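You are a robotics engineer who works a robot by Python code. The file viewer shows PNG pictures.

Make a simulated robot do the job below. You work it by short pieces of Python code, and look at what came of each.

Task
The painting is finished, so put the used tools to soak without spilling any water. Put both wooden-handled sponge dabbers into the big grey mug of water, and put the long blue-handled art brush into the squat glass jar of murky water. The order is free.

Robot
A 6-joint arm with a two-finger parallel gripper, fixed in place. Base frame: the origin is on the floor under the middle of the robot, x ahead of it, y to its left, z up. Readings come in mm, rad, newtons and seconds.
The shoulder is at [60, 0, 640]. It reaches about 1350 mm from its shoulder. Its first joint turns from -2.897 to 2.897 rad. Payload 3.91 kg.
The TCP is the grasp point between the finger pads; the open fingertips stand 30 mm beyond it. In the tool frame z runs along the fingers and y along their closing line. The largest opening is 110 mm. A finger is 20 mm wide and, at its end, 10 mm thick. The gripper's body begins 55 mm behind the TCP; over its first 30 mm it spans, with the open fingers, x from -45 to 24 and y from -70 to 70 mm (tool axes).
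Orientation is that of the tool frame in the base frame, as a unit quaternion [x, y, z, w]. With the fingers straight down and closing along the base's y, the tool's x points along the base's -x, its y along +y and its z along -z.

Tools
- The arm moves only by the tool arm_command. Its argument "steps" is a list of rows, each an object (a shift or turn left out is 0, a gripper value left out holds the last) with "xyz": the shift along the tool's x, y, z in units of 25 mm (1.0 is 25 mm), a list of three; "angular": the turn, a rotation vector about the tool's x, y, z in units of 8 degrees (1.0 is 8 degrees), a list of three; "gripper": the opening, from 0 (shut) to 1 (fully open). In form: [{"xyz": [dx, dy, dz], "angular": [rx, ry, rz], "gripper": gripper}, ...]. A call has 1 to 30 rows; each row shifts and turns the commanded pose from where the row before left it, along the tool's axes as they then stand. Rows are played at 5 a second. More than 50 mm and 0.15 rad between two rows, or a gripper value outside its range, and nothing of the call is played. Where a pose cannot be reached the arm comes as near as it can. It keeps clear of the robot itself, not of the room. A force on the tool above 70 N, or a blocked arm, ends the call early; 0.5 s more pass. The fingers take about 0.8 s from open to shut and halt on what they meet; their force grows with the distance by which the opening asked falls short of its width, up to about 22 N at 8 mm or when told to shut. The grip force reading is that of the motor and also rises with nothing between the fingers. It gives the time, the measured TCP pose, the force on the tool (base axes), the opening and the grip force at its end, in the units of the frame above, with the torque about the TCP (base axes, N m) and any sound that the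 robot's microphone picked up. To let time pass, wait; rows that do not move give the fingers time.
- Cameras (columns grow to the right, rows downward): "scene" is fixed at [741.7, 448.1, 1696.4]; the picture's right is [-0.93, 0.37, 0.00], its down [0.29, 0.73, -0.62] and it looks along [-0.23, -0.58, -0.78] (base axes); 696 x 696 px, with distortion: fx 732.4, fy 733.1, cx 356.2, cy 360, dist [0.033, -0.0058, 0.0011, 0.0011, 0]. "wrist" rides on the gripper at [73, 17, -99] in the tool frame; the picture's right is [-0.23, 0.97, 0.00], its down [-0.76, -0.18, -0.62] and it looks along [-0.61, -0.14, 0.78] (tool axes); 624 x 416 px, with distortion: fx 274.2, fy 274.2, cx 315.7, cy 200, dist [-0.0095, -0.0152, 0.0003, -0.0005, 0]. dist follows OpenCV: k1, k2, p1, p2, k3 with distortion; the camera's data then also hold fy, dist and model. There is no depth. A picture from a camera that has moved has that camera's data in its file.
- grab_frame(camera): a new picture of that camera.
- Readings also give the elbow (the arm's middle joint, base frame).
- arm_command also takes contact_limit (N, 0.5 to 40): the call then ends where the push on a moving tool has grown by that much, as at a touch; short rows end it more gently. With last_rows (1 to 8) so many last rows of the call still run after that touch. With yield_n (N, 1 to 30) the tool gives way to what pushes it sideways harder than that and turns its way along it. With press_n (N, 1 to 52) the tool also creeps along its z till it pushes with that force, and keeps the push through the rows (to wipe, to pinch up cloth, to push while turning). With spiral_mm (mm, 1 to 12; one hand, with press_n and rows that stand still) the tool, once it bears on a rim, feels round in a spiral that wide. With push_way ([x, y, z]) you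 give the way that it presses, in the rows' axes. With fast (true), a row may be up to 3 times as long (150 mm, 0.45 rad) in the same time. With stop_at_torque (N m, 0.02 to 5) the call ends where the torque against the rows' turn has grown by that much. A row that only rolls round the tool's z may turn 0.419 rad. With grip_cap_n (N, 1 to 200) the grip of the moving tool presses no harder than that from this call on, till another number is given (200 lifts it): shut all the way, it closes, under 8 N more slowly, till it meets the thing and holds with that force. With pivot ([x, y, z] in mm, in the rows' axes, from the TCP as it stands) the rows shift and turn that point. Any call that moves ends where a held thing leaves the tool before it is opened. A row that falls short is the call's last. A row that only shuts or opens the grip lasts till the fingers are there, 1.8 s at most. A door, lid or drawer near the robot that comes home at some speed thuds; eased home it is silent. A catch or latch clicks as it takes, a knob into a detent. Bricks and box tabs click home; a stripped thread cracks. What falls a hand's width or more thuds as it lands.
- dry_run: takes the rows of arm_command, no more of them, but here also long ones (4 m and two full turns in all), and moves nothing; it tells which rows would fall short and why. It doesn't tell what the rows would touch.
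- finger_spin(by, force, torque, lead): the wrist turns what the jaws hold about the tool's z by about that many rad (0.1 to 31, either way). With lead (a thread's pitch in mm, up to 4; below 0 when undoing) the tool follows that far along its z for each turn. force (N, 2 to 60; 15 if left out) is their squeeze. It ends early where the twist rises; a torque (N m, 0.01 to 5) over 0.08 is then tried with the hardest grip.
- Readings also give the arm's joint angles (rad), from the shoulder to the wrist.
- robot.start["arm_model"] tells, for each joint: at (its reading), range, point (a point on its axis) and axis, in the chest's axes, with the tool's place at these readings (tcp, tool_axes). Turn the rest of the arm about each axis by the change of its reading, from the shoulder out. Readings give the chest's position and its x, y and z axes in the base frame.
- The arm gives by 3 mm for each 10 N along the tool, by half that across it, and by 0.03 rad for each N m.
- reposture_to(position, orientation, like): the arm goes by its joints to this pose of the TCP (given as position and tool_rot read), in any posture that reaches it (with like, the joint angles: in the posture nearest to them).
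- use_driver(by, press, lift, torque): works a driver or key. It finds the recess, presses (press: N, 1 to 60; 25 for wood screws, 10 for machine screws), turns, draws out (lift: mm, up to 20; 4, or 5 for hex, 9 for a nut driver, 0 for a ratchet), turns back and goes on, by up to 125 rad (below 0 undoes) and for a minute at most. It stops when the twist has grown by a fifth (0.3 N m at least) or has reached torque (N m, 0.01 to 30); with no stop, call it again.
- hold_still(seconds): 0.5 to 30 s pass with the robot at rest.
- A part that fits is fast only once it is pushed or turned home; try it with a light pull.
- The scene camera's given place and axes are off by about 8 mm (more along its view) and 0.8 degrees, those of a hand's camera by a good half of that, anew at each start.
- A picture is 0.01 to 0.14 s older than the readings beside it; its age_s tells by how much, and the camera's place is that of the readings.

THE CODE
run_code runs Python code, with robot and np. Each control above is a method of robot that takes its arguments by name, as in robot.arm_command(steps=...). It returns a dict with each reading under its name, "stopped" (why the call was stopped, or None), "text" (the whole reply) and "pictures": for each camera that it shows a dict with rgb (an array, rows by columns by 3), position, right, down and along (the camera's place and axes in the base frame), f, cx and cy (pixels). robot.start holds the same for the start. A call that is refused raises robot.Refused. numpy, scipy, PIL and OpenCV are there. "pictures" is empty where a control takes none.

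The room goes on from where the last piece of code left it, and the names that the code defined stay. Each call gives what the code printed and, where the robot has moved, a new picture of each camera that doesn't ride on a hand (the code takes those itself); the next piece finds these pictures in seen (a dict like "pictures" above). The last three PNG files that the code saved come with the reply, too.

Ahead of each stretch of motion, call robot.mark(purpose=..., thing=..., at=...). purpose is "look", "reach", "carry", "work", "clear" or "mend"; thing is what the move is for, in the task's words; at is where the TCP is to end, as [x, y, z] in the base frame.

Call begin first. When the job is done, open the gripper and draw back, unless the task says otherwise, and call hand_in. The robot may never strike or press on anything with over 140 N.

Request:
begin()

```text
The code runs in /workdir/runs/start0.
time: 0.0
position: [450.0, 320.6, 1191.9]
tool_rot: [0.0, 1.0, -0.001, 0.0]
force: [0.1, 0.3, -0.6]
moment: [0.01, 0.01, 0.01]
width: 109.6
finger_force: 0.0
joint angles: [-0.688, -0.115, 0.0, 1.466, -0.002, 1.791, 0.688]
elbow: [43.9, -15.3, 1234.7]
chest position: [61.5, -0.3, 639.6]
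chest axes: [[1.0, 0.0, -0.002], [0.0, 1.0, -0.0009], [0.002, 0.0009, 1.0]]
at 0 s; pictures: scene
```

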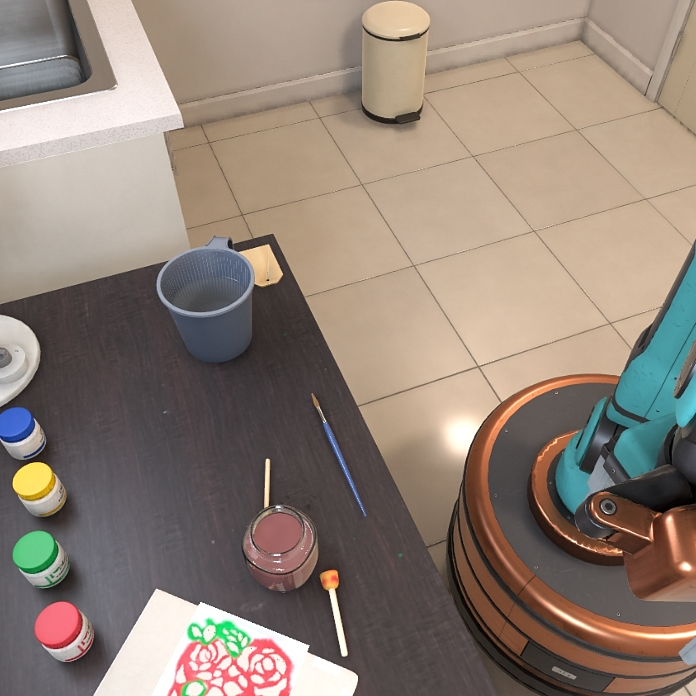

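```python
import cv2, json
from PIL import Image
print({k:v for k,v in robot.start.items() if k!='pictures'})
w=robot.grab_frame(camera='wrist'); s=robot.grab_frame(camera='scene')
print(w['text'])
W0=w['pictures']['wrist']; S0=s['pictures']['scene']
print({k:v for k,v in W0.items() if k!='rgb'}); print({k:v for k,v in S0.items() if k!='rgb'})
Image.fromarray(W0['rgb']).resize((1248,832),Image.LANCZOS).save('w0.png')
Image.fromarray(S0['rgb'][380:680,200:420]).resize((880,1200),Image.LANCZOS).save('s0a.png')
Image.fromarray(S0['rgb'][215:385,130:300]).resize((1020,1020),Image.LANCZOS).save('s0b.png')
```

```text
{'stopped': None, 'text': 'time: 0.0\nposition: [450.0, 320.6, 1191.9]\ntool_rot: [0.0, 1.0, -0.001, 0.0]\nforce: [0.1, 0.3, -0.6]\nmoment: [0.01, 0.01, 0.01]\nwidth: 109.6\nfinger_force: 0.0\njoint angles: [-0.688, -0.115, 0.0, 1.466, -0.002, 1.791, 0.688]\nelbow: [43.9, -15.3, 1234.7]\nchest position: [61.5, -0.3, 639.6]\nchest axes: [[1.0, 0.0, -0.002], [0.0, 1.0, -0.0009], [0.002, 0.0009, 1.0]]', 'time': 0.0, 'position': [450.0, 320.6, 1191.9], 'tool_rot': [0.0, 1.0, -0.001, 0.0], 'force': [0.1, 0.3, -0.6], 'moment': [0.01, 0.01, 0.01], 'width': 109.6, 'finger_force': 0.0, 'joint angles': [-0.688, -0.115, 0.0, 1.466, -0.002, 1.791, 0.688], 'elbow': [43.9, -15.3, 1234.7], 'chest position': [61.5, -0.3, 639.6], 'chest axes': [[1.0, 0.0, -0.002], [0.0, 1.0, -0.0009], [0.002, 0.0009, 1.0]], 'arm_model': {'at': [-0.68818, -0.11502, 0.0, 1.4652, -0.00087, 1.79053, 0.68818], 'range': [[-2.86234, 2.86234], [-1.46608, 2.05949], [0.0, 0.0], [0.03491, 2.56563], [-2.86234, 2.86234], [-2.00713, 2.00713], [-3.00197, 3.00197]], 'point': [[-1.0, -0.4, -149.4], [-1.3, -0.6, 0.6], [-17.4, -13.7, 177.3], [-19.6, -15.2, 594.8], [104.4, 86.8, 678.6], [384.6, 317.4, 760.8], [384.9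, 317.5, 690.8]], 'axis': [[0.002, 0.0009, -1.0], [-0.6352, 0.7724, -0.0006], [0.0, 0.0, 0.0], [-0.6352, 0.7724, -0.0006], [0.7532, 0.6196, 0.221], [-0.635, 0.7725, -0.0015], [0.0033, 0.0009, -1.0]], 'slides': [False, False, False, False, False, False, False], 'tcp': [385.3, 317.6, 555.8], 'tool_axes': [[-1.0, 0.0001, -0.0033], [0.0001, 1.0, 0.0009], [0.0033, 0.0009, -1.0]]}}
taken
{'position': array([ 376.7,  336.9, 1291.8]), 'right': array([2.273e-01, 9.738e-01, 3.000e-04]), 'down': array([ 0.7627, -0.1782,  0.6218]), 'along': array([ 0.6055, -0.1412, -0.7832]), 'f': 274.2, 'cx': 315.7, 'cy': 200.0, 'fy': 274.2, 'dist': array([-0.0095, -0.0152,  0.0003, -0.0005,  0.    ]), 'model': 'radial', 'age_s': 0.024}
{'position': array([ 741.7,  448.1, 1696.4]), 'right': array([-0.9302,  0.3672,  0.    ]), 'down': array([ 0.287 ,  0.727 , -0.6238]), 'along': array([-0.229 , -0.5802, -0.7816]), 'f': 732.4, 'cx': 356.2, 'cy': 360.0, 'fy': 733.1, 'dist': array([ 0.033 , -0.0058,  0.0011,  0.0011,  0.    ]), 'model': 'radial', 'age_s': 0.056}
at 0 s; pictures: w0.png, s0a.png, s0b.png
```

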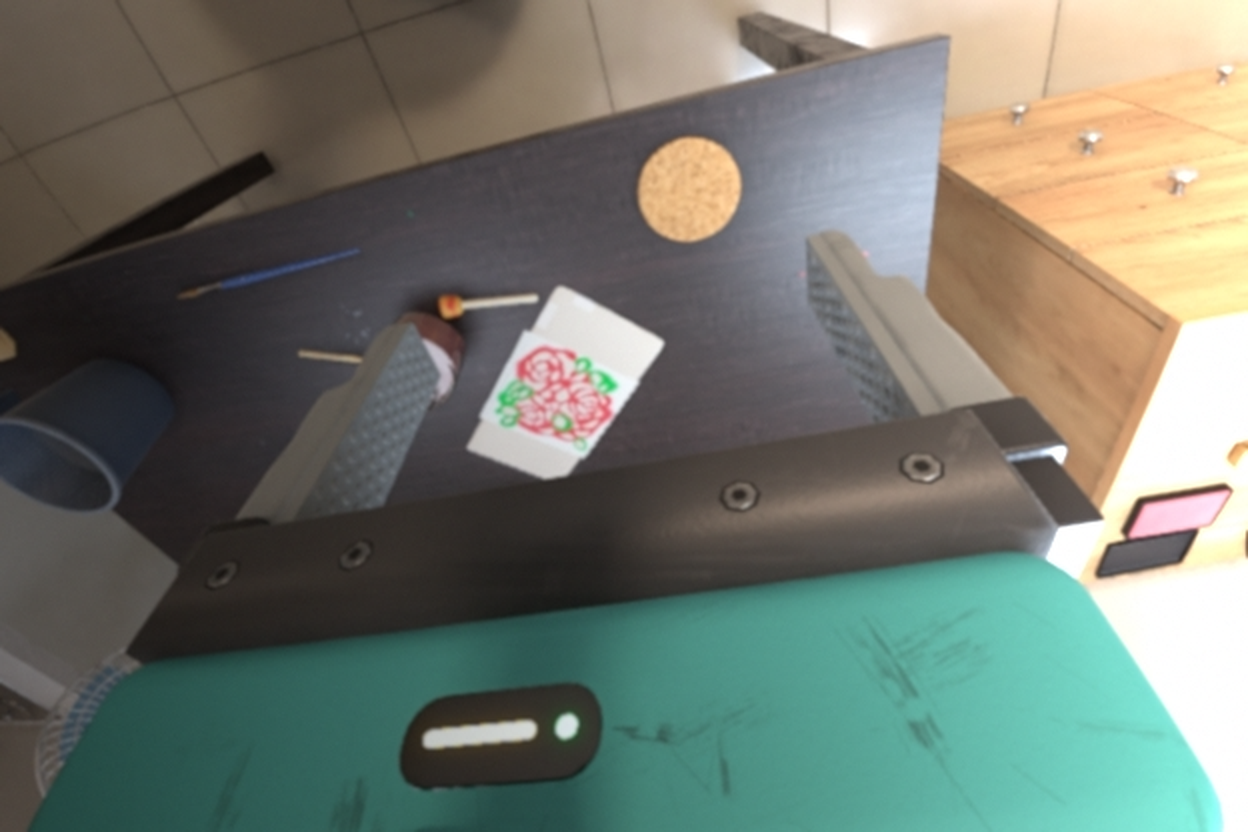

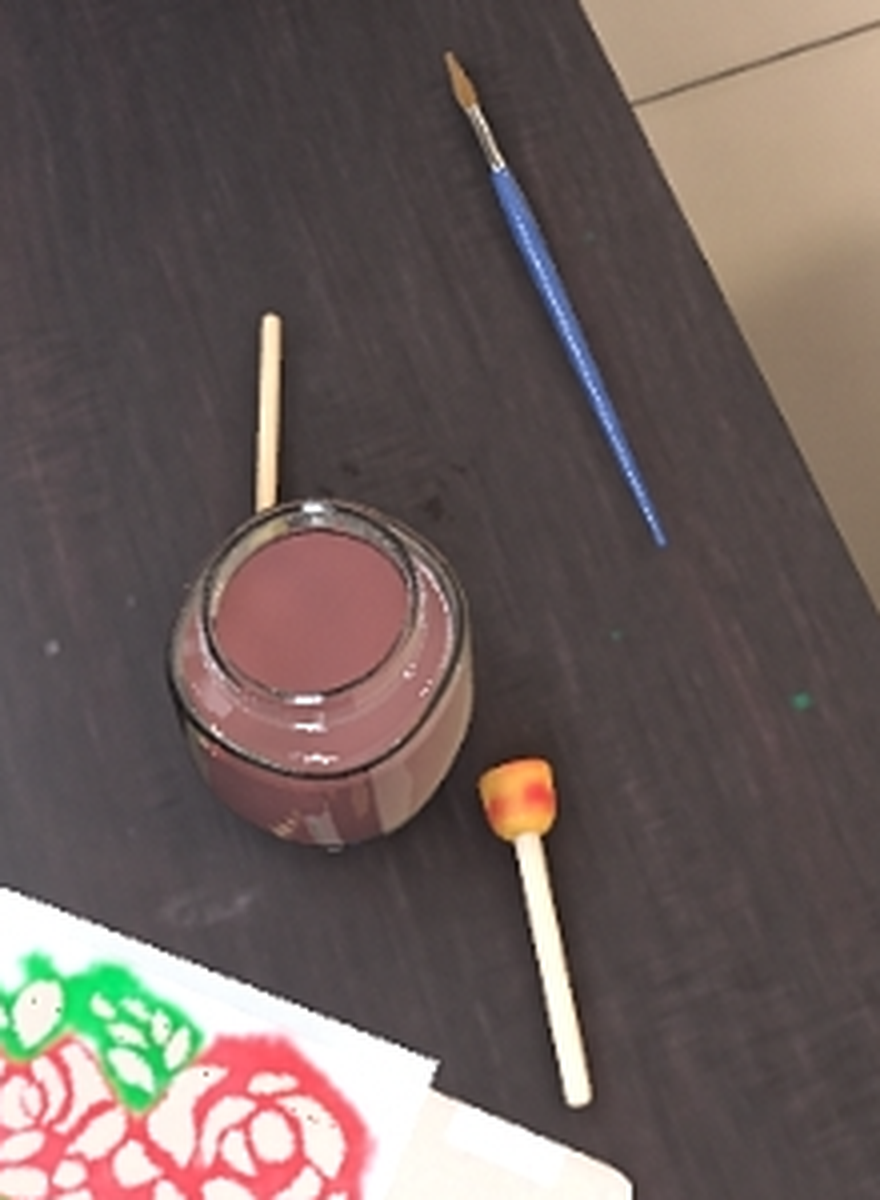

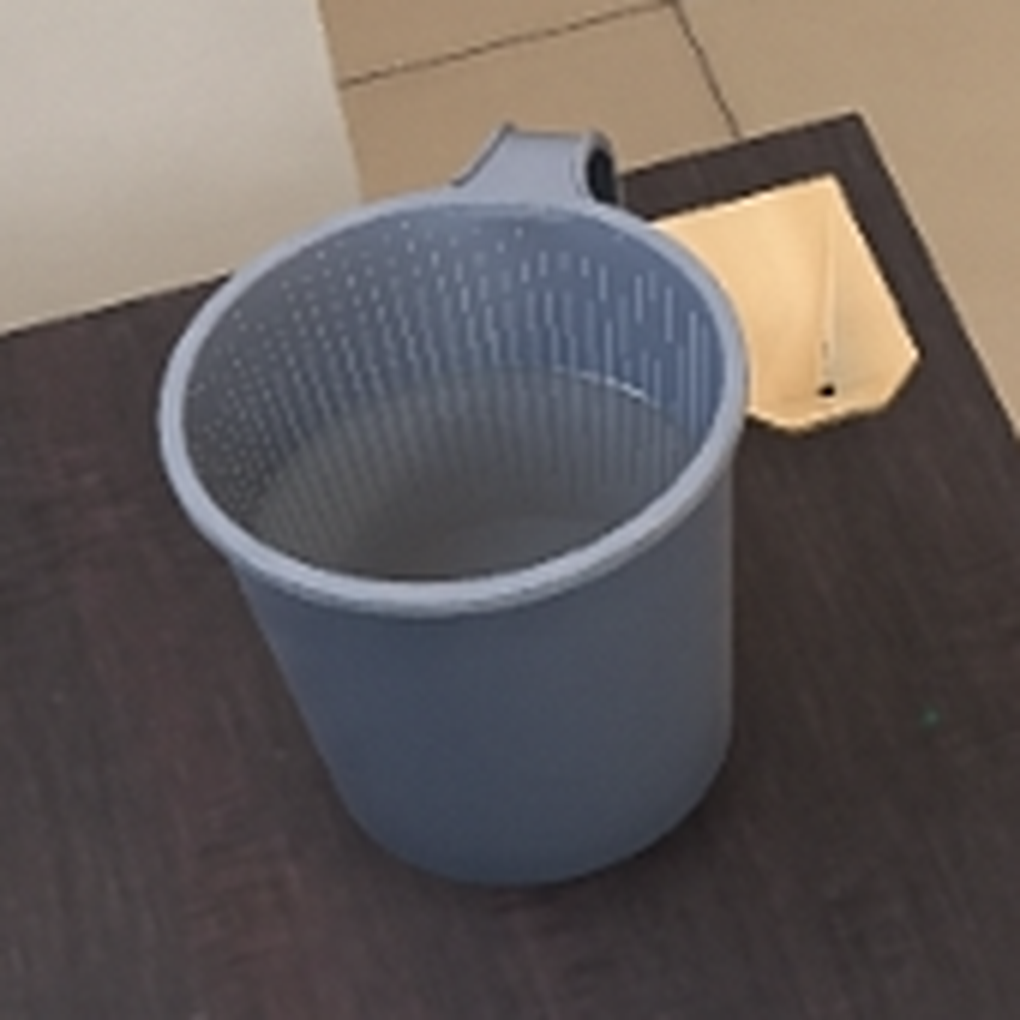

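```python
from scipy.spatial.transform import Rotation as Rot, Slerp
from scipy.optimize import least_squares
np.set_printoptions(precision=3,suppress=True,linewidth=160)
def K(c): return np.array([[c['f'],0,c['cx']],[0,c.get('fy',c['f']),c['cy']],[0,0,1.]])
def CR(c):
    M=np.array([c['right'],c['down'],c['along']],float).T
    u,_,v=np.linalg.svd(M); return u@v
def ray(c,uv):
    p=cv2.undistortPoints(np.array([[uv]],float),K(c),np.array(c['dist'],float))[0,0]
    d=CR(c)@np.array([p[0],p[1],1]); return np.array(c['position'],float),d/np.linalg.norm(d)
def proj(c,P):
    P=np.atleast_2d(np.array(P,float)); Q=(P-np.array(c['position']))@CR(c)
    return cv2.projectPoints(Q,np.zeros(3),np.zeros(3),K(c),np.array(c['dist'],float))[0][:,0]
def onz(c,uv,z):
    o,d=ray(c,uv); return o+d*(z-o[2])/d[2]
def tri(*obs):
    A=np.zeros((3,3));b=np.zeros(3);rs=[ray(c,uv) for c,uv in obs]
    for o,d in rs:
        M=np.eye(3)-np.outer(d,d);A+=M;b+=M@o
    P=np.linalg.solve(A,b)
    return P,[round(float(np.linalg.norm(np.cross(P-o,d))),1) for o,d in rs]
def crop(c,x0,y0,x1,y1,k,name,pts=None,gamma=1.0):
    im=c['rgb'][y0:y1,x0:x1]
    im=(255*(im/255.)**gamma).astype(np.uint8)
    im=np.array(Image.fromarray(im).resize(((x1-x0)*k,(y1-y0)*k),Image.BICUBIC))
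    if pts is not None:
        for p in pts:
            cv2.circle(im,(int(round((p[0]-x0+.5)*k-.5)),int(round((p[1]-y0+.5)*k-.5))),2,(0,255,0),-1)
    Image.fromarray(im).save(name)
def uc(x0,y0,k): return lambda x,y:(x0+(x+.5)/k-.5,y0+(y+.5)/k-.5)
a=uc(200,380,4); b=uc(0,0,2)
pairs={'brush tip':(a(448,53),b(178,297)),'brush end':(a(662,545),b(359,251)),'ferrule':(a(499,168),b(221,285)),
'dB end':(a(271,314),b(299,354)),'dA end':(a(579,1105),b(538,298)),'dA neck':(a(526,836),b(462,305)),'dA head':(a(518,798),b(450,306)),'green':(a(801,701),b(410,213)),
'paper1':((157,589),b(468,449)),'paper2':(a(438,1061),b(524,331)),'paper3':(a(632,1184),b(560,286))}
for k,(p,q) in pairs.items(): print(k,*tri((S0,p),(W0,q)))
crop(W0,0,100,300,270,4,'w0a.png',gamma=0.7)
```

```text
brush tip [ 547.386 -242.588  721.315] [3.8, 3.8]
brush end [547.986  -8.072 716.303] [3.9, 3.9]
ferrule [ 546.884 -183.088  719.652] [4.2, 4.2]
dB end [ 652.232 -151.939  718.892] [3.5, 3.5]
dA end [647.599 164.708 716.288] [3.4, 3.4]
dA neck [633.164  77.897 722.755] [3.6, 3.6]
dA head [631.028  64.291 723.171] [4.0, 4.0]
green [523.809  63.155 709.71 ] [3.5, 3.5]
paper1 [853.412 -11.974 717.286] [4.1, 4.1]
paper2 [685.29  134.729 717.826] [4.1, 4.1]
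paper3 [640.34  192.947 712.862] [2.8, 2.8]
at 0 s; pictures: w0a.png
```

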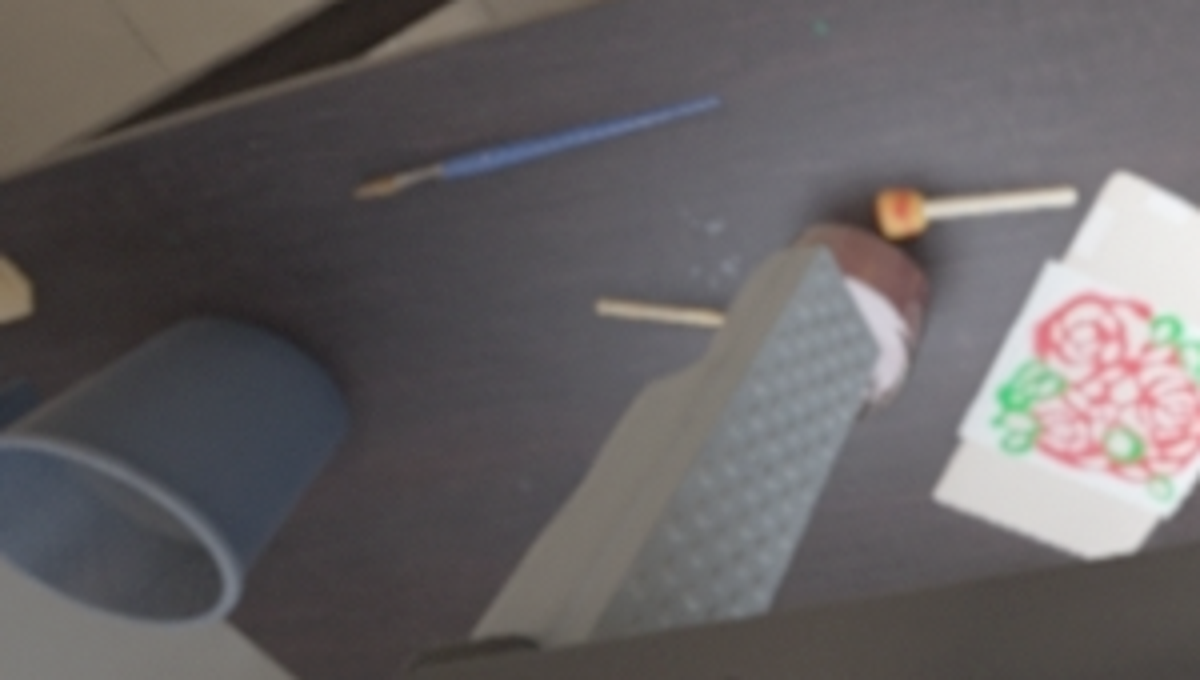

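```python
m=uc(130,215,6); wq=uc(0,100,4)
mugS=[m(*p) for p in [(158,420),(185,325),(250,260),(340,210),(440,187),(620,208),(700,265),(748,365),(730,455),(660,535),(560,592),(440,617),(320,602),(220,545),(172,480)]]
mugW=[wq(*p) for p in [(0,435),(80,443),(160,482),(220,535),(243,585),(215,622),(150,625),(70,585),(0,522)]]
def fitc(obs,x0,fixz=None):
    def f(x):
        z=x[2] if fixz is None else fixz
        return [np.linalg.norm(onz(c,p,z)[:2]-x[:2])-x[3] for c,ps in obs for p in ps]
    r=least_squares(f,x0); return r.x,np.std(r.fun)
print('mug',fitc([(S0,mugS),(W0,mugW)],[680,-380,850,70]))
for z in (840,855,870): print(z,fitc([(S0,mugS)],[680,-380,z,70],z))
print('mug base',fitc([(S0,[m(*p) for p in [(350,822),(410,865),(500,886),(600,872),(680,830),(727,770)]])],[680,-380,714,50],714))
jarS=[a(*p) for p in [(200,610),(215,555),(255,513),(315,498),(375,513),(412,555),(421,600),(405,655),(365,692),(310,705),(255,692),(215,655)]]
for z in (780,795,810,825): print(z,fitc([(S0,jarS)],[680,0,z,35],z))
print('jar base',fitc([(S0,[a(*p) for p in [(215,790),(265,835),(335,850),(400,825),(445,775)]])],[680,0,714,40],716))
jarSh=[a(*p) for p in [(167,660),(185,720),(240,765),(310,780),(380,762),(440,710),(470,630),(450,565),(178,610)]]
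for z in (760,775,790): print(z,fitc([(S0,jarSh)],[680,0,z,35],z))
print(onz(S0,a(265,505),724),onz(W0,wq(722,320),724),onz(W0,wq(598,308),718),onz(S0,a(271,314),718))
print([onz(S0,p,712) for p in [(273,235),(495,695),(0,304)]])
crop(S0,230,490,335,600,10,'jar.png')
```

```text
mug (array([ 659.954, -420.625,  854.282,   77.974]), np.float64(3.7422422560981423))
840 (array([ 658.598, -434.854,  839.999,   81.115]), np.float64(1.3499849823795442))
855 (array([ 660.053, -419.389, -302.87 ,   79.694]), np.float64(1.3263397526546576))
870 (array([ 661.509, -403.924,  852.112,   78.273]), np.float64(1.3026945236642697))
mug base (array([ 658.78 , -422.269,  729.228,   61.082]), np.float64(0.3233942062171162))
780 (array([ 679.12 ,    0.348, -255.383,   37.502]), np.float64(0.6097895077967851))
795 (array([680.144,   7.677, 795.   ,  36.888]), np.float64(0.5998082303385264))
810 (array([681.168,  15.006, 842.976,  36.274]), np.float64(0.5898269533428839))
825 (array([682.193,  22.335, 833.197,  35.66 ]), np.float64(0.5798456755324578))
jar base (array([682.784,  16.016, 714.   ,  45.15 ]), np.float64(0.28002150271774556))
760 (array([679.771,   4.263, 664.349,  51.026]), np.float64(0.7199402044231278))
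775 (array([ 680.763,   11.373, -252.435,   50.208]), np.float64(0.7084076296239956))
790 (array([ 681.755,   18.482, 1832.651,   49.391]), np.float64(0.696875056706198))
[679.949 -68.572 724.   ] [675.024 -80.972 724.   ] [ 651.898 -157.122  718.   ] [ 653.535 -148.607  718.   ]
[array([ 490.52 , -639.104,  712.   ]), array([488.57 , 279.444, 712.   ]), array([1008.404, -642.311,  712.   ])]
at 0 s; pictures: jar.png
```

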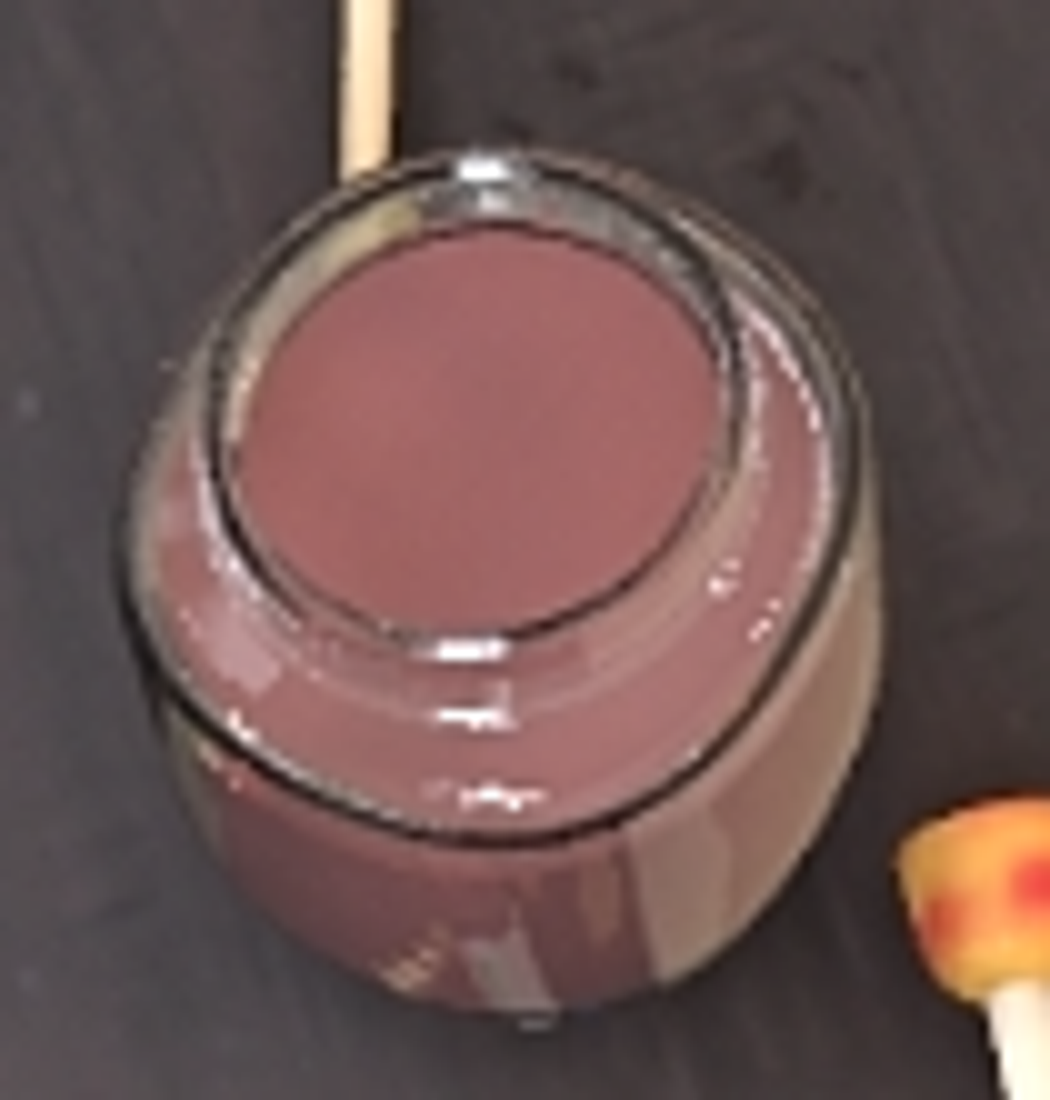

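```python
P0=np.array(robot.start['position']); R0=Rot.from_quat(robot.start['tool_rot'])
pts=[]
for y in (-54.8,54.8):
    for x in (-10,10):
        for z in (30,20,10,0,-10,-20): pts.append(P0+R0.apply([x,y,z]))
uv=proj(W0,pts)
crop(W0,110,140,240,270,8,'fl.png',uv,0.7); crop(W0,385,100,515,230,8,'fr.png',uv,0.7)

def ori(xdir,tilt):
    # tool x toward horizontal xdir; tilt>0: fingers point toward -xdir (body leans to +xdir)
    x=np.array([xdir[0],xdir[1],0.]);x/=np.linalg.norm(x);z=np.array([0,0,-1.]);y=np.cross(z,x)
    return Rot.from_matrix(np.array([x,y,z]).T)*Rot.from_rotvec([0,-np.radians(tilt),0])
cmd={'p':P0.copy(),'R':R0,'g':1.0}
def plan(wps,v=40,wmax=0.13,blend=40,ramp=2.5,start=None):
    st=start or cmd
    Ps=[st['p']]+[np.array(w[0],float) for w in wps]; Rs=[st['R']]+[w[1] for w in wps]; Gs=[st['g']]+[w[2] for w in wps]
    T=[0]
    for i in range(len(wps)):
        T.append(T[-1]+max(np.linalg.norm(Ps[i+1]-Ps[i])/v,(Rs[i].inv()*Rs[i+1]).magnitude()/wmax,1e-3))
    T=np.array(T);Ps=np.array(Ps);sl=Slerp(T,Rot.concatenate(Rs))
    lin=lambda t:np.array([np.interp(t,T,Ps[:,k]) for k in range(3)])
    def pos(t):
        for i in range(1,len(T)-1):
            h=min(blend/v,(T[i]-T[i-1])/2,(T[i+1]-T[i])/2)
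            if abs(t-T[i])<h:
                u=(t-T[i]+h)/(2*h); return (1-u)**2*lin(T[i]-h)+2*u*(1-u)*Ps[i]+u*u*lin(T[i]+h)
        return lin(t)
    n=1
    while True:
        sp=np.array([min(1,(i+1)/ramp,(n-i)/(ramp+.5)) for i in range(n)])
        if sp.sum()>=T[-1]: break
        n+=1
    ts=np.minimum(np.cumsum(sp)/sp.sum()*T[-1],T[-1])
    return [(pos(t),sl(t),float(np.interp(t,T,Gs))) for t in ts]
def torows(path,start=None):
    st=start or cmd; p,R=st['p'],st['R'];rows=[]
    for q,S,g in path:
        rows.append({'xyz':(R.inv().apply(q-p)/25).tolist(),'angular':(np.degrees((R.inv()*S).as_rotvec())/8).tolist(),'gripper':g}); p,R=q,S
    return rows
def go(path,**kw):
    global last
    assert len(path)<=30,len(path)
    r=robot.arm_command(steps=torows(path),**kw); last=r
    p=np.array(r['position']);R=Rot.from_quat(r['tool_rot'])
    print(r['text']); print('stopped',r['stopped'],'err',p-path[-1][0],np.degrees((R*path[-1][1].inv()).as_rotvec()))
    if r['stopped']: cmd.update(p=p,R=R,g=path[-1][2])
    else: cmd.update(p=path[-1][0],R=path[-1][1],g=path[-1][2])
    return r
endA=np.array([647.6,164.7,716.3]);neckA=np.array([633.2,77.9,722.7]);uA=(endA-neckA)/np.linalg.norm(endA-neckA)
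RA=ori(uA,28); print(RA.as_matrix())
gA=endA-uA*22
tcpA=gA-RA.apply([4,0,25]); preA=tcpA-RA.apply([0,0,70])+[0,0,10]
print(tcpA,preA)
path=plan([(preA,RA,0.32)]);print(len(path))
print(robot.dry_run(steps=torows(path))['text'])
```

```text
[[ 0.145  0.987 -0.077]
 [ 0.871 -0.164 -0.463]
 [-0.469  0.    -0.883]]
[645.352 151.148 741.848] [650.73  183.568 813.654]
16
every row is in reach
at 0 s; pictures: scene, fl.png, fr.png
```

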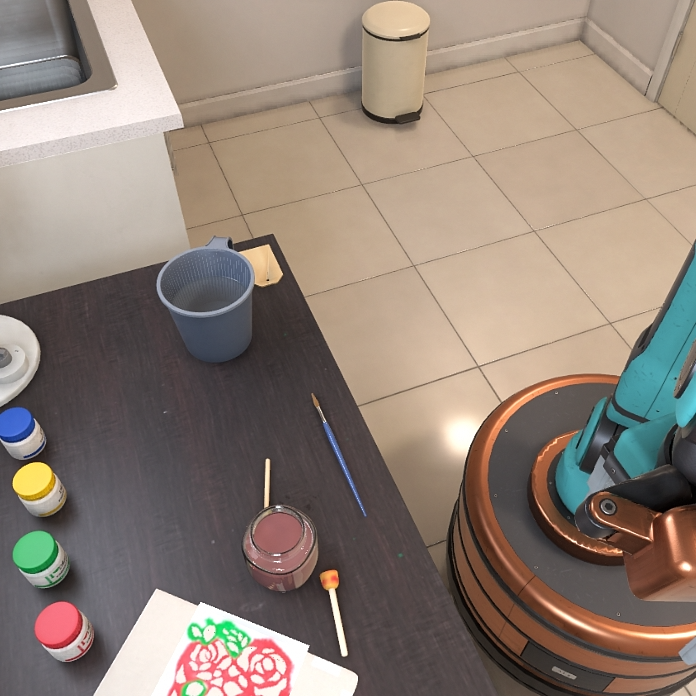

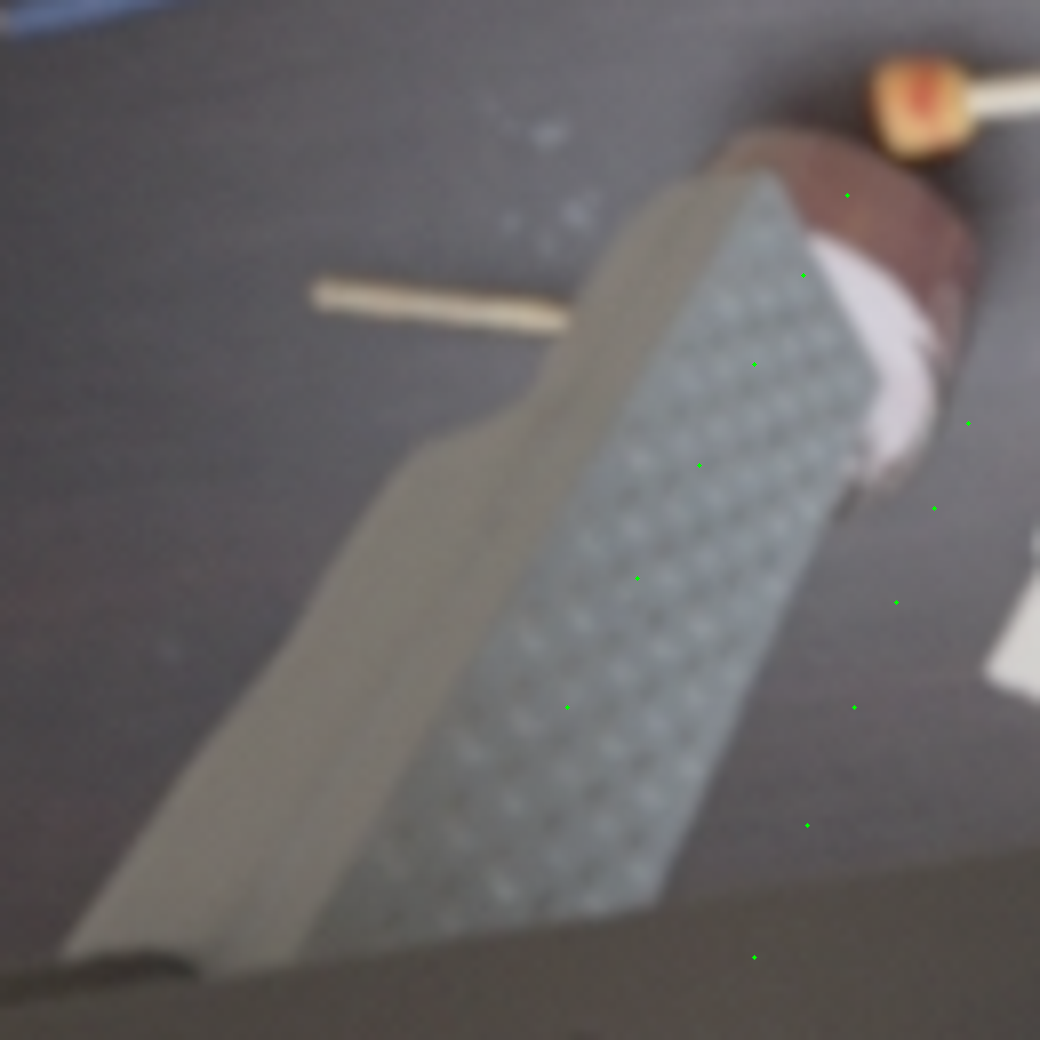

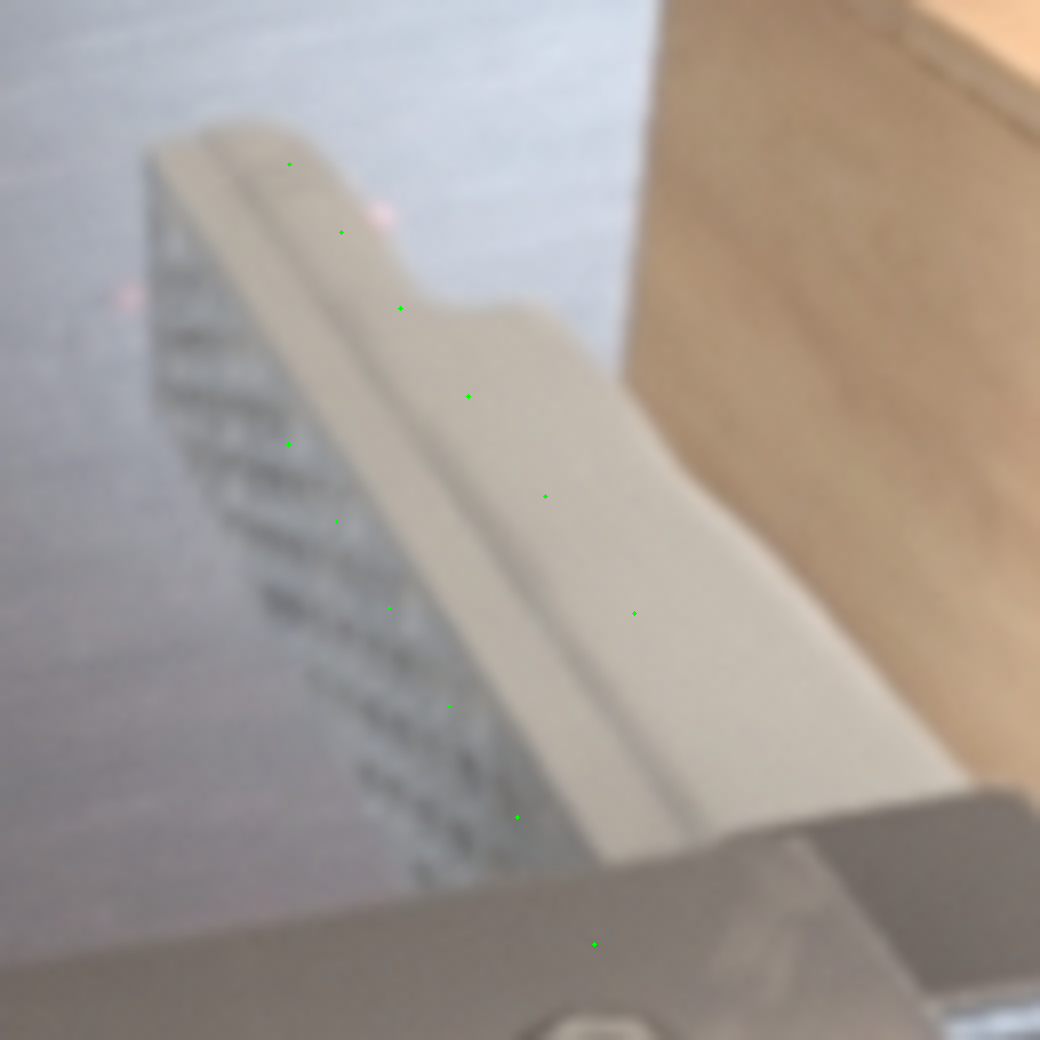

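```python
camp=R0.inv().apply(W0['position']-P0); camR=R0.inv().as_matrix()@CR(W0)
views={'W0':(W0,P0,R0)}
def mk(c,p,M):
    d=dict(c); d.update(position=p,right=M[:,0],down=M[:,1],along=M[:,2]); return d
def wcam(x,c,P,R): return mk(c,P+R.apply(camp+x[0:3]),R.as_matrix()@Rot.from_rotvec(np.radians(x[3:6])).as_matrix()@camR)
def scam(x,c=None): return mk(c or S0,S0['position']+x[6:9],Rot.from_rotvec(np.radians(x[9:12])).as_matrix()@CR(S0))
fl=uc(110,140,8);fr=uc(385,100,8)
fpts=[([10,-54.8,30],fl(768,172)),([-10,-54.8,30],fl(882,380)),([10,54.8,30],fr(146,147)),([-10,54.8,30],fr(155,415))]
flines=[([10,-54.8],fl(300,950)),([-10,-54.8],fl(655,900)),([10,54.8],fr(605,860)),([-10,54.8],fr(420,888))]
obs={k:{'S':p,'W0':q} for k,(p,q) in pairs.items()}
hts={'green':(0,.5),'paper1':(2,1.5),'paper2':(2,1.5),'paper3':(2,1.5),'dA end':(4,1),'dB end':(4,1),'brush end':(2.5,1.5),'ferrule':(5,1.5),'dA head':(13,2)}
def BA(verbose=True):
    names=list(obs)
    def cams(x):
        d={k:wcam(x,*v) for k,v in views.items()}; d['S']=scam(x); return d
    c0=cams(np.zeros(13))
    X0=np.concatenate([np.zeros(12),[712]]+[tri(*[(c0[v],p) for v,p in obs[k].items()])[0] for k in names])
    def f(x):
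        cs=cams(x); r=list(x[0:3]/4)+list(x[3:6]/.4)+list(x[6:9]/7)+list(x[9:12]/.6)
        ct=wcam(x,W0,np.zeros(3),Rot.identity())
        for P,p in fpts: r+=list((proj(ct,P)[0]-p)/1.0)
        for xy,p in flines:
            A,B=proj(ct,[xy+[20],xy+[-25]]);d=(B-A)/np.linalg.norm(B-A);e=np.array(p)-A;r.append((d[0]*e[1]-d[1]*e[0])/1.5)
        for i,k in enumerate(names):
            P=x[13+3*i:16+3*i]
            for v,p in obs[k].items(): r+=list((proj(cs[v],P)[0]-p)/.7)
            if k in hts: r.append((P[2]-x[12]-hts[k][0])/hts[k][1])
        if 'ztouch' in globals(): r.append((x[12]-ztouch)/.7)
        return np.array(r)
    s=least_squares(f,X0,loss='soft_l1');x=s.x
    sd=np.sqrt(np.diag(np.linalg.inv(s.jac.T@s.jac)))
    Pt={k:x[13+3*i:16+3*i] for i,k in enumerate(names)}
    if verbose:
        print(x[:13]);print(sd[:13]);print('rms',np.std(s.fun),abs(s.fun).max())
        for i,k in enumerate(names): print(k,Pt[k],sd[13+3*i:16+3*i])
    return x[:13],Pt,cams(x)
X,Pt,C=BA()
```

```text
[ -0.552   7.071  -5.179  -0.082  -0.107  -0.081  -2.385  -0.536   2.471   0.062   0.235  -0.101 732.388]
[ 0.733  0.852  0.952  0.262  0.319  0.275  6.782  5.575  7.035  0.347  0.401  0.319 10.742]
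rms 0.42344862151222457 1.7678281252100563
brush tip [ 544.998 -227.066  738.392] [ 4.568 11.252 11.849]
brush end [545.36    4.173 734.974] [ 4.125  6.573 10.864]
ferrule [ 544.484 -168.148  737.326] [ 4.437  9.613 10.864]
dB end [ 647.814 -137.756  736.436] [ 5.571  9.103 10.784]
dA end [642.696 173.905 736.415] [ 5.145  4.023 10.745]
dA neck [628.755  88.817 742.287] [ 5.     5.315 10.94 ]
dA head [626.696  76.398 744.64 ] [ 4.986  5.488 10.802]
green [521.744  75.441 732.351] [ 3.836  5.35  10.76 ]
paper1 [845.154  -0.03  734.625] [ 8.264  7.064 10.793]
paper2 [679.836 144.021 734.788] [ 5.672  4.513 10.79 ]
paper3 [635.488 201.557 734.293] [ 5.047  3.679 10.763]
at 0 s; pictures: none, as the robot has not moved
```

```python
def snap(name):
    r=robot.grab_frame(camera='wrist'); c=r['pictures']['wrist']
    R=Rot.from_matrix(CR(c)@camR.T); P=np.array(c['position'])-R.apply(camp)
    views[name]=(c,P,R); return wcam(X,c,P,R)
endA=Pt['dA end'];uA=endA-Pt['dA neck'];uA/=np.linalg.norm(uA)
RA=ori(uA,28); tcpA=endA-uA*22-RA.apply([4,0,27]); preA=tcpA-RA.apply([0,0,65])+[0,0,25]
robot.mark(purpose='reach',thing='sponge dabber (near the painting)',at=tcpA.tolist())
go(plan([(preA,RA,0.32)]))
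c=snap('W1'); crop(c,0,0,624,416,2,'w1.png',proj(c,list(Pt.values())),0.8)
print(dict(zip(Pt,(proj(c,list(Pt.values()))*2).round())))
```

```text
time: 4.8
position: [645.1, 190.6, 848.1]
tool_rot: [0.739, 0.629, -0.184, 0.156]
force: [0.0, -0.2, 0.3]
moment: [-0.01, -0.02, -0.02]
width: 34.1
finger_force: 0.0
joint angles: [-0.445, 0.166, 0.0, 1.833, -0.398, 1.443, 2.29]
elbow: [186.4, 61.8, 1216.2]
joints allow a turn about the tool's z of: [0.698, -5.236]
chest position: [62.2, 0.7, 638.4]
chest axes: [[1.0, 0.0, -0.0034], [0.0, 1.0, -0.0011], [0.0034, 0.0011, 1.0]]
stopped None err [-0.46  -0.782  2.081] [0.088 0.038 0.098]
{'brush tip': array([667., 461.]), 'brush end': array([564., 369.]), 'ferrule': array([648., 444.]), 'dB end': array([752., 407.]), 'dA end': array([590., 110.]), 'dA neck': array([639., 270.]), 'dA head': array([644., 289.]), 'green': array([469., 326.]), 'paper1': array([1077.,  229.]), 'paper2': array([713., 133.]), 'paper3': array([532.,  43.])}
at 5 s; pictures: scene, w1.png
```

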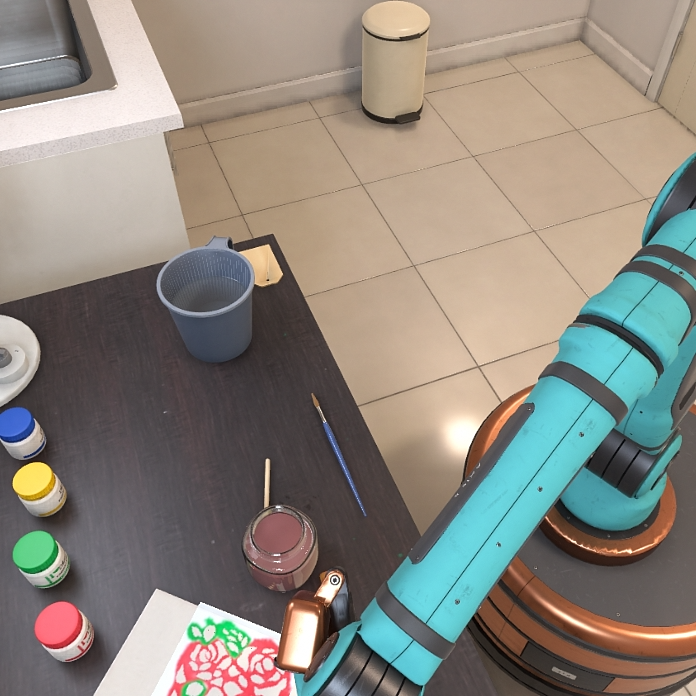

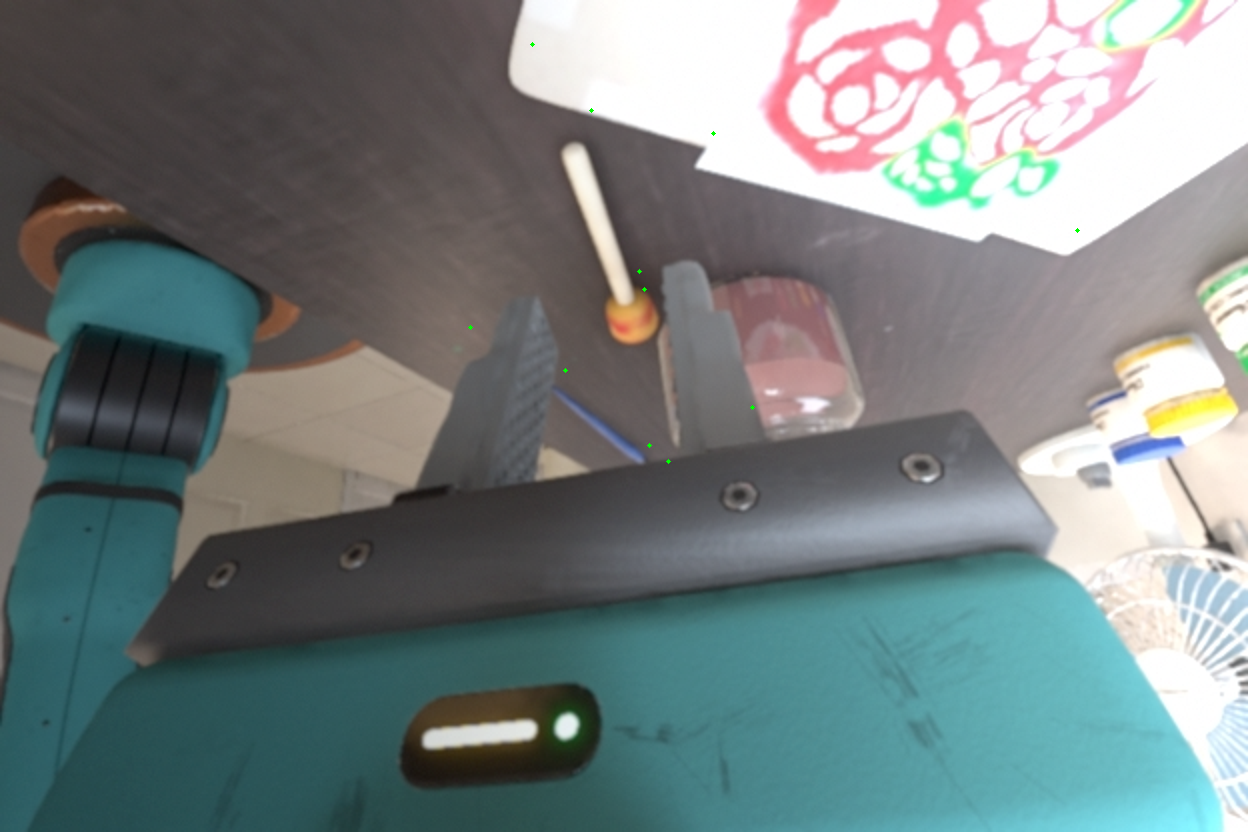

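```python
obs['dA end']['W1']=b(574,153); obs['dA head']['W1']=b(631,316); obs['green']['W1']=b(458,349)
obs['paper1']['W1']=b(1067,255); obs['paper2']['W1']=b(695,167); obs['dA neck']['W1']=b(626,299)
obs.pop('paper3')
fpts+= [([10,-17.05,30],b(538,297)),([10,17.05,30],b(663,267))]
X,Pt,C=BA()
crop(C['W1'],200,50,450,240,5,'w1.png',proj(C['W1'],list(Pt.values())),0.8)
print('mug',fitc([(C['S'],mugS),(C['W0'],mugW)],[680,-380,850,70]))
mugB=[m(*p) for p in [(350,822),(410,865),(500,886),(600,872),(680,830),(727,770)]]
print('mug base',fitc([(C['S'],mugB)],[680,-380,714,50],X[12]+2))
jarB=[a(*p) for p in [(215,790),(265,835),(335,850),(400,825),(445,775)]]
print('jar base',fitc([(C['S'],jarB)],[680,0,714,40],X[12]+4))
for z in (80,90,100): print(z,fitc([(C['S'],jarS)],[680,0,z,35],X[12]+z))
```

```text
[ -0.74    8.032  -5.208   0.209  -0.003   0.183  -8.308  -6.574  -5.321   0.076   0.437  -0.368 747.629]
[0.557 0.524 0.769 0.123 0.189 0.223 8.475 5.823 6.322 0.373 0.503 0.289 1.864]
rms 0.5610905988360565 2.0080955073377864
brush tip [ 537.485 -215.405  754.784] [2.095 4.744 4.587]
brush end [538.745   9.752 750.287] [1.531 2.327 2.288]
ferrule [ 537.186 -158.563  752.704] [1.939 3.323 2.317]
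dB end [ 638.173 -129.219  751.718] [1.625 3.194 2.112]
dA end [634.57  174.207 752.356] [0.891 1.62  2.16 ]
dA neck [620.522  92.156 757.663] [0.986 1.972 2.019]
dA head [618.283  80.056 759.624] [1.031 2.001 1.946]
green [515.904  79.678 747.497] [1.609 1.682 1.857]
paper1 [831.203   4.516 749.642] [1.125 2.861 2.021]
paper2 [670.448 145.839 749.514] [0.608 1.806 2.11 ]
mug (array([ 644.792, -394.413,  876.463,   75.657]), np.float64(4.184596467284188))
mug base (array([ 641.652, -390.339,  713.998,   58.447]), np.float64(0.2678253639228878))
jar base (array([667.202,  29.202, 837.259,  43.215]), np.float64(0.26219962449468764))
80 (array([665.132,  21.237,  80.   ,  35.329]), np.float64(0.5436079592754147))
90 (array([665.922,  26.104,  95.209,  34.92 ]), np.float64(0.5373121958960649))
100 (array([666.713,  30.972, 100.   ,  34.511]), np.float64(0.5310164329635743))
at 5 s; pictures: w1.png
```

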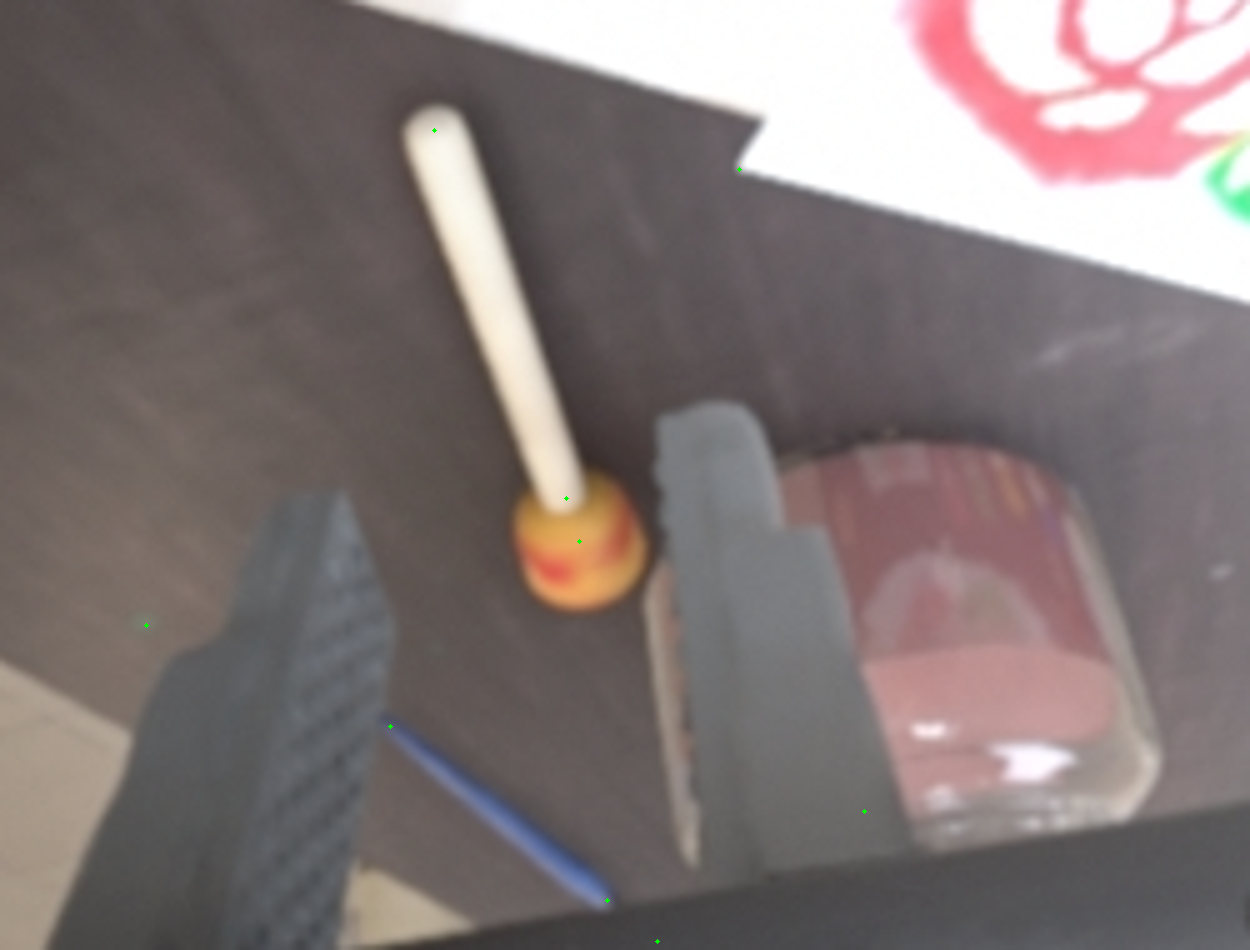

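```python
def grasp_pose(end,head,back,tilt,h):
    u=end-head;u[2]=0;u/=np.linalg.norm(u)
    s=1 if u[1]>0 else -1
    R=ori(s*u,s*tilt); c=end-u*back; c[2]=X[12]+h
    return c-R.apply([10*s,0,30]),R
tcpA,RA=grasp_pose(Pt['dA end'],Pt['dA head'],16,28,1.0); print(tcpA)
robot.mark(purpose='reach',thing='sponge dabber (near the painting)',at=tcpA.tolist())
go(plan([(tcpA+[0.4,0.7,12],RA,0.27)],v=25))
c=snap('W2'); crop(c,200,50,450,240,5,'w2.png',proj(c,list(Pt.values())),0.8)
```

```text
[632.738 163.619 779.812]
time: 6.3
position: [631.3, 162.4, 794.0]
tool_rot: [0.742, 0.626, -0.186, 0.156]
force: [0.8, 0.2, 0.5]
moment: [0.0, -0.02, -0.03]
width: 31.1
finger_force: 0.0
joint angles: [-0.414, 0.168, 0.0, 1.937, -0.414, 1.34, 2.314]
elbow: [190.5, 58.2, 1215.7]
joints allow a turn about the tool's z of: [0.698, -5.236]
chest position: [62.2, 0.6, 638.4]
chest axes: [[1.0, 0.0, -0.0034], [0.0, 1.0, -0.001], [0.0034, 0.001, 1.0]]
stopped None err [-1.838 -1.919  2.188] [-0.065  0.091  0.101]
at 6 s; pictures: scene, w2.png
```

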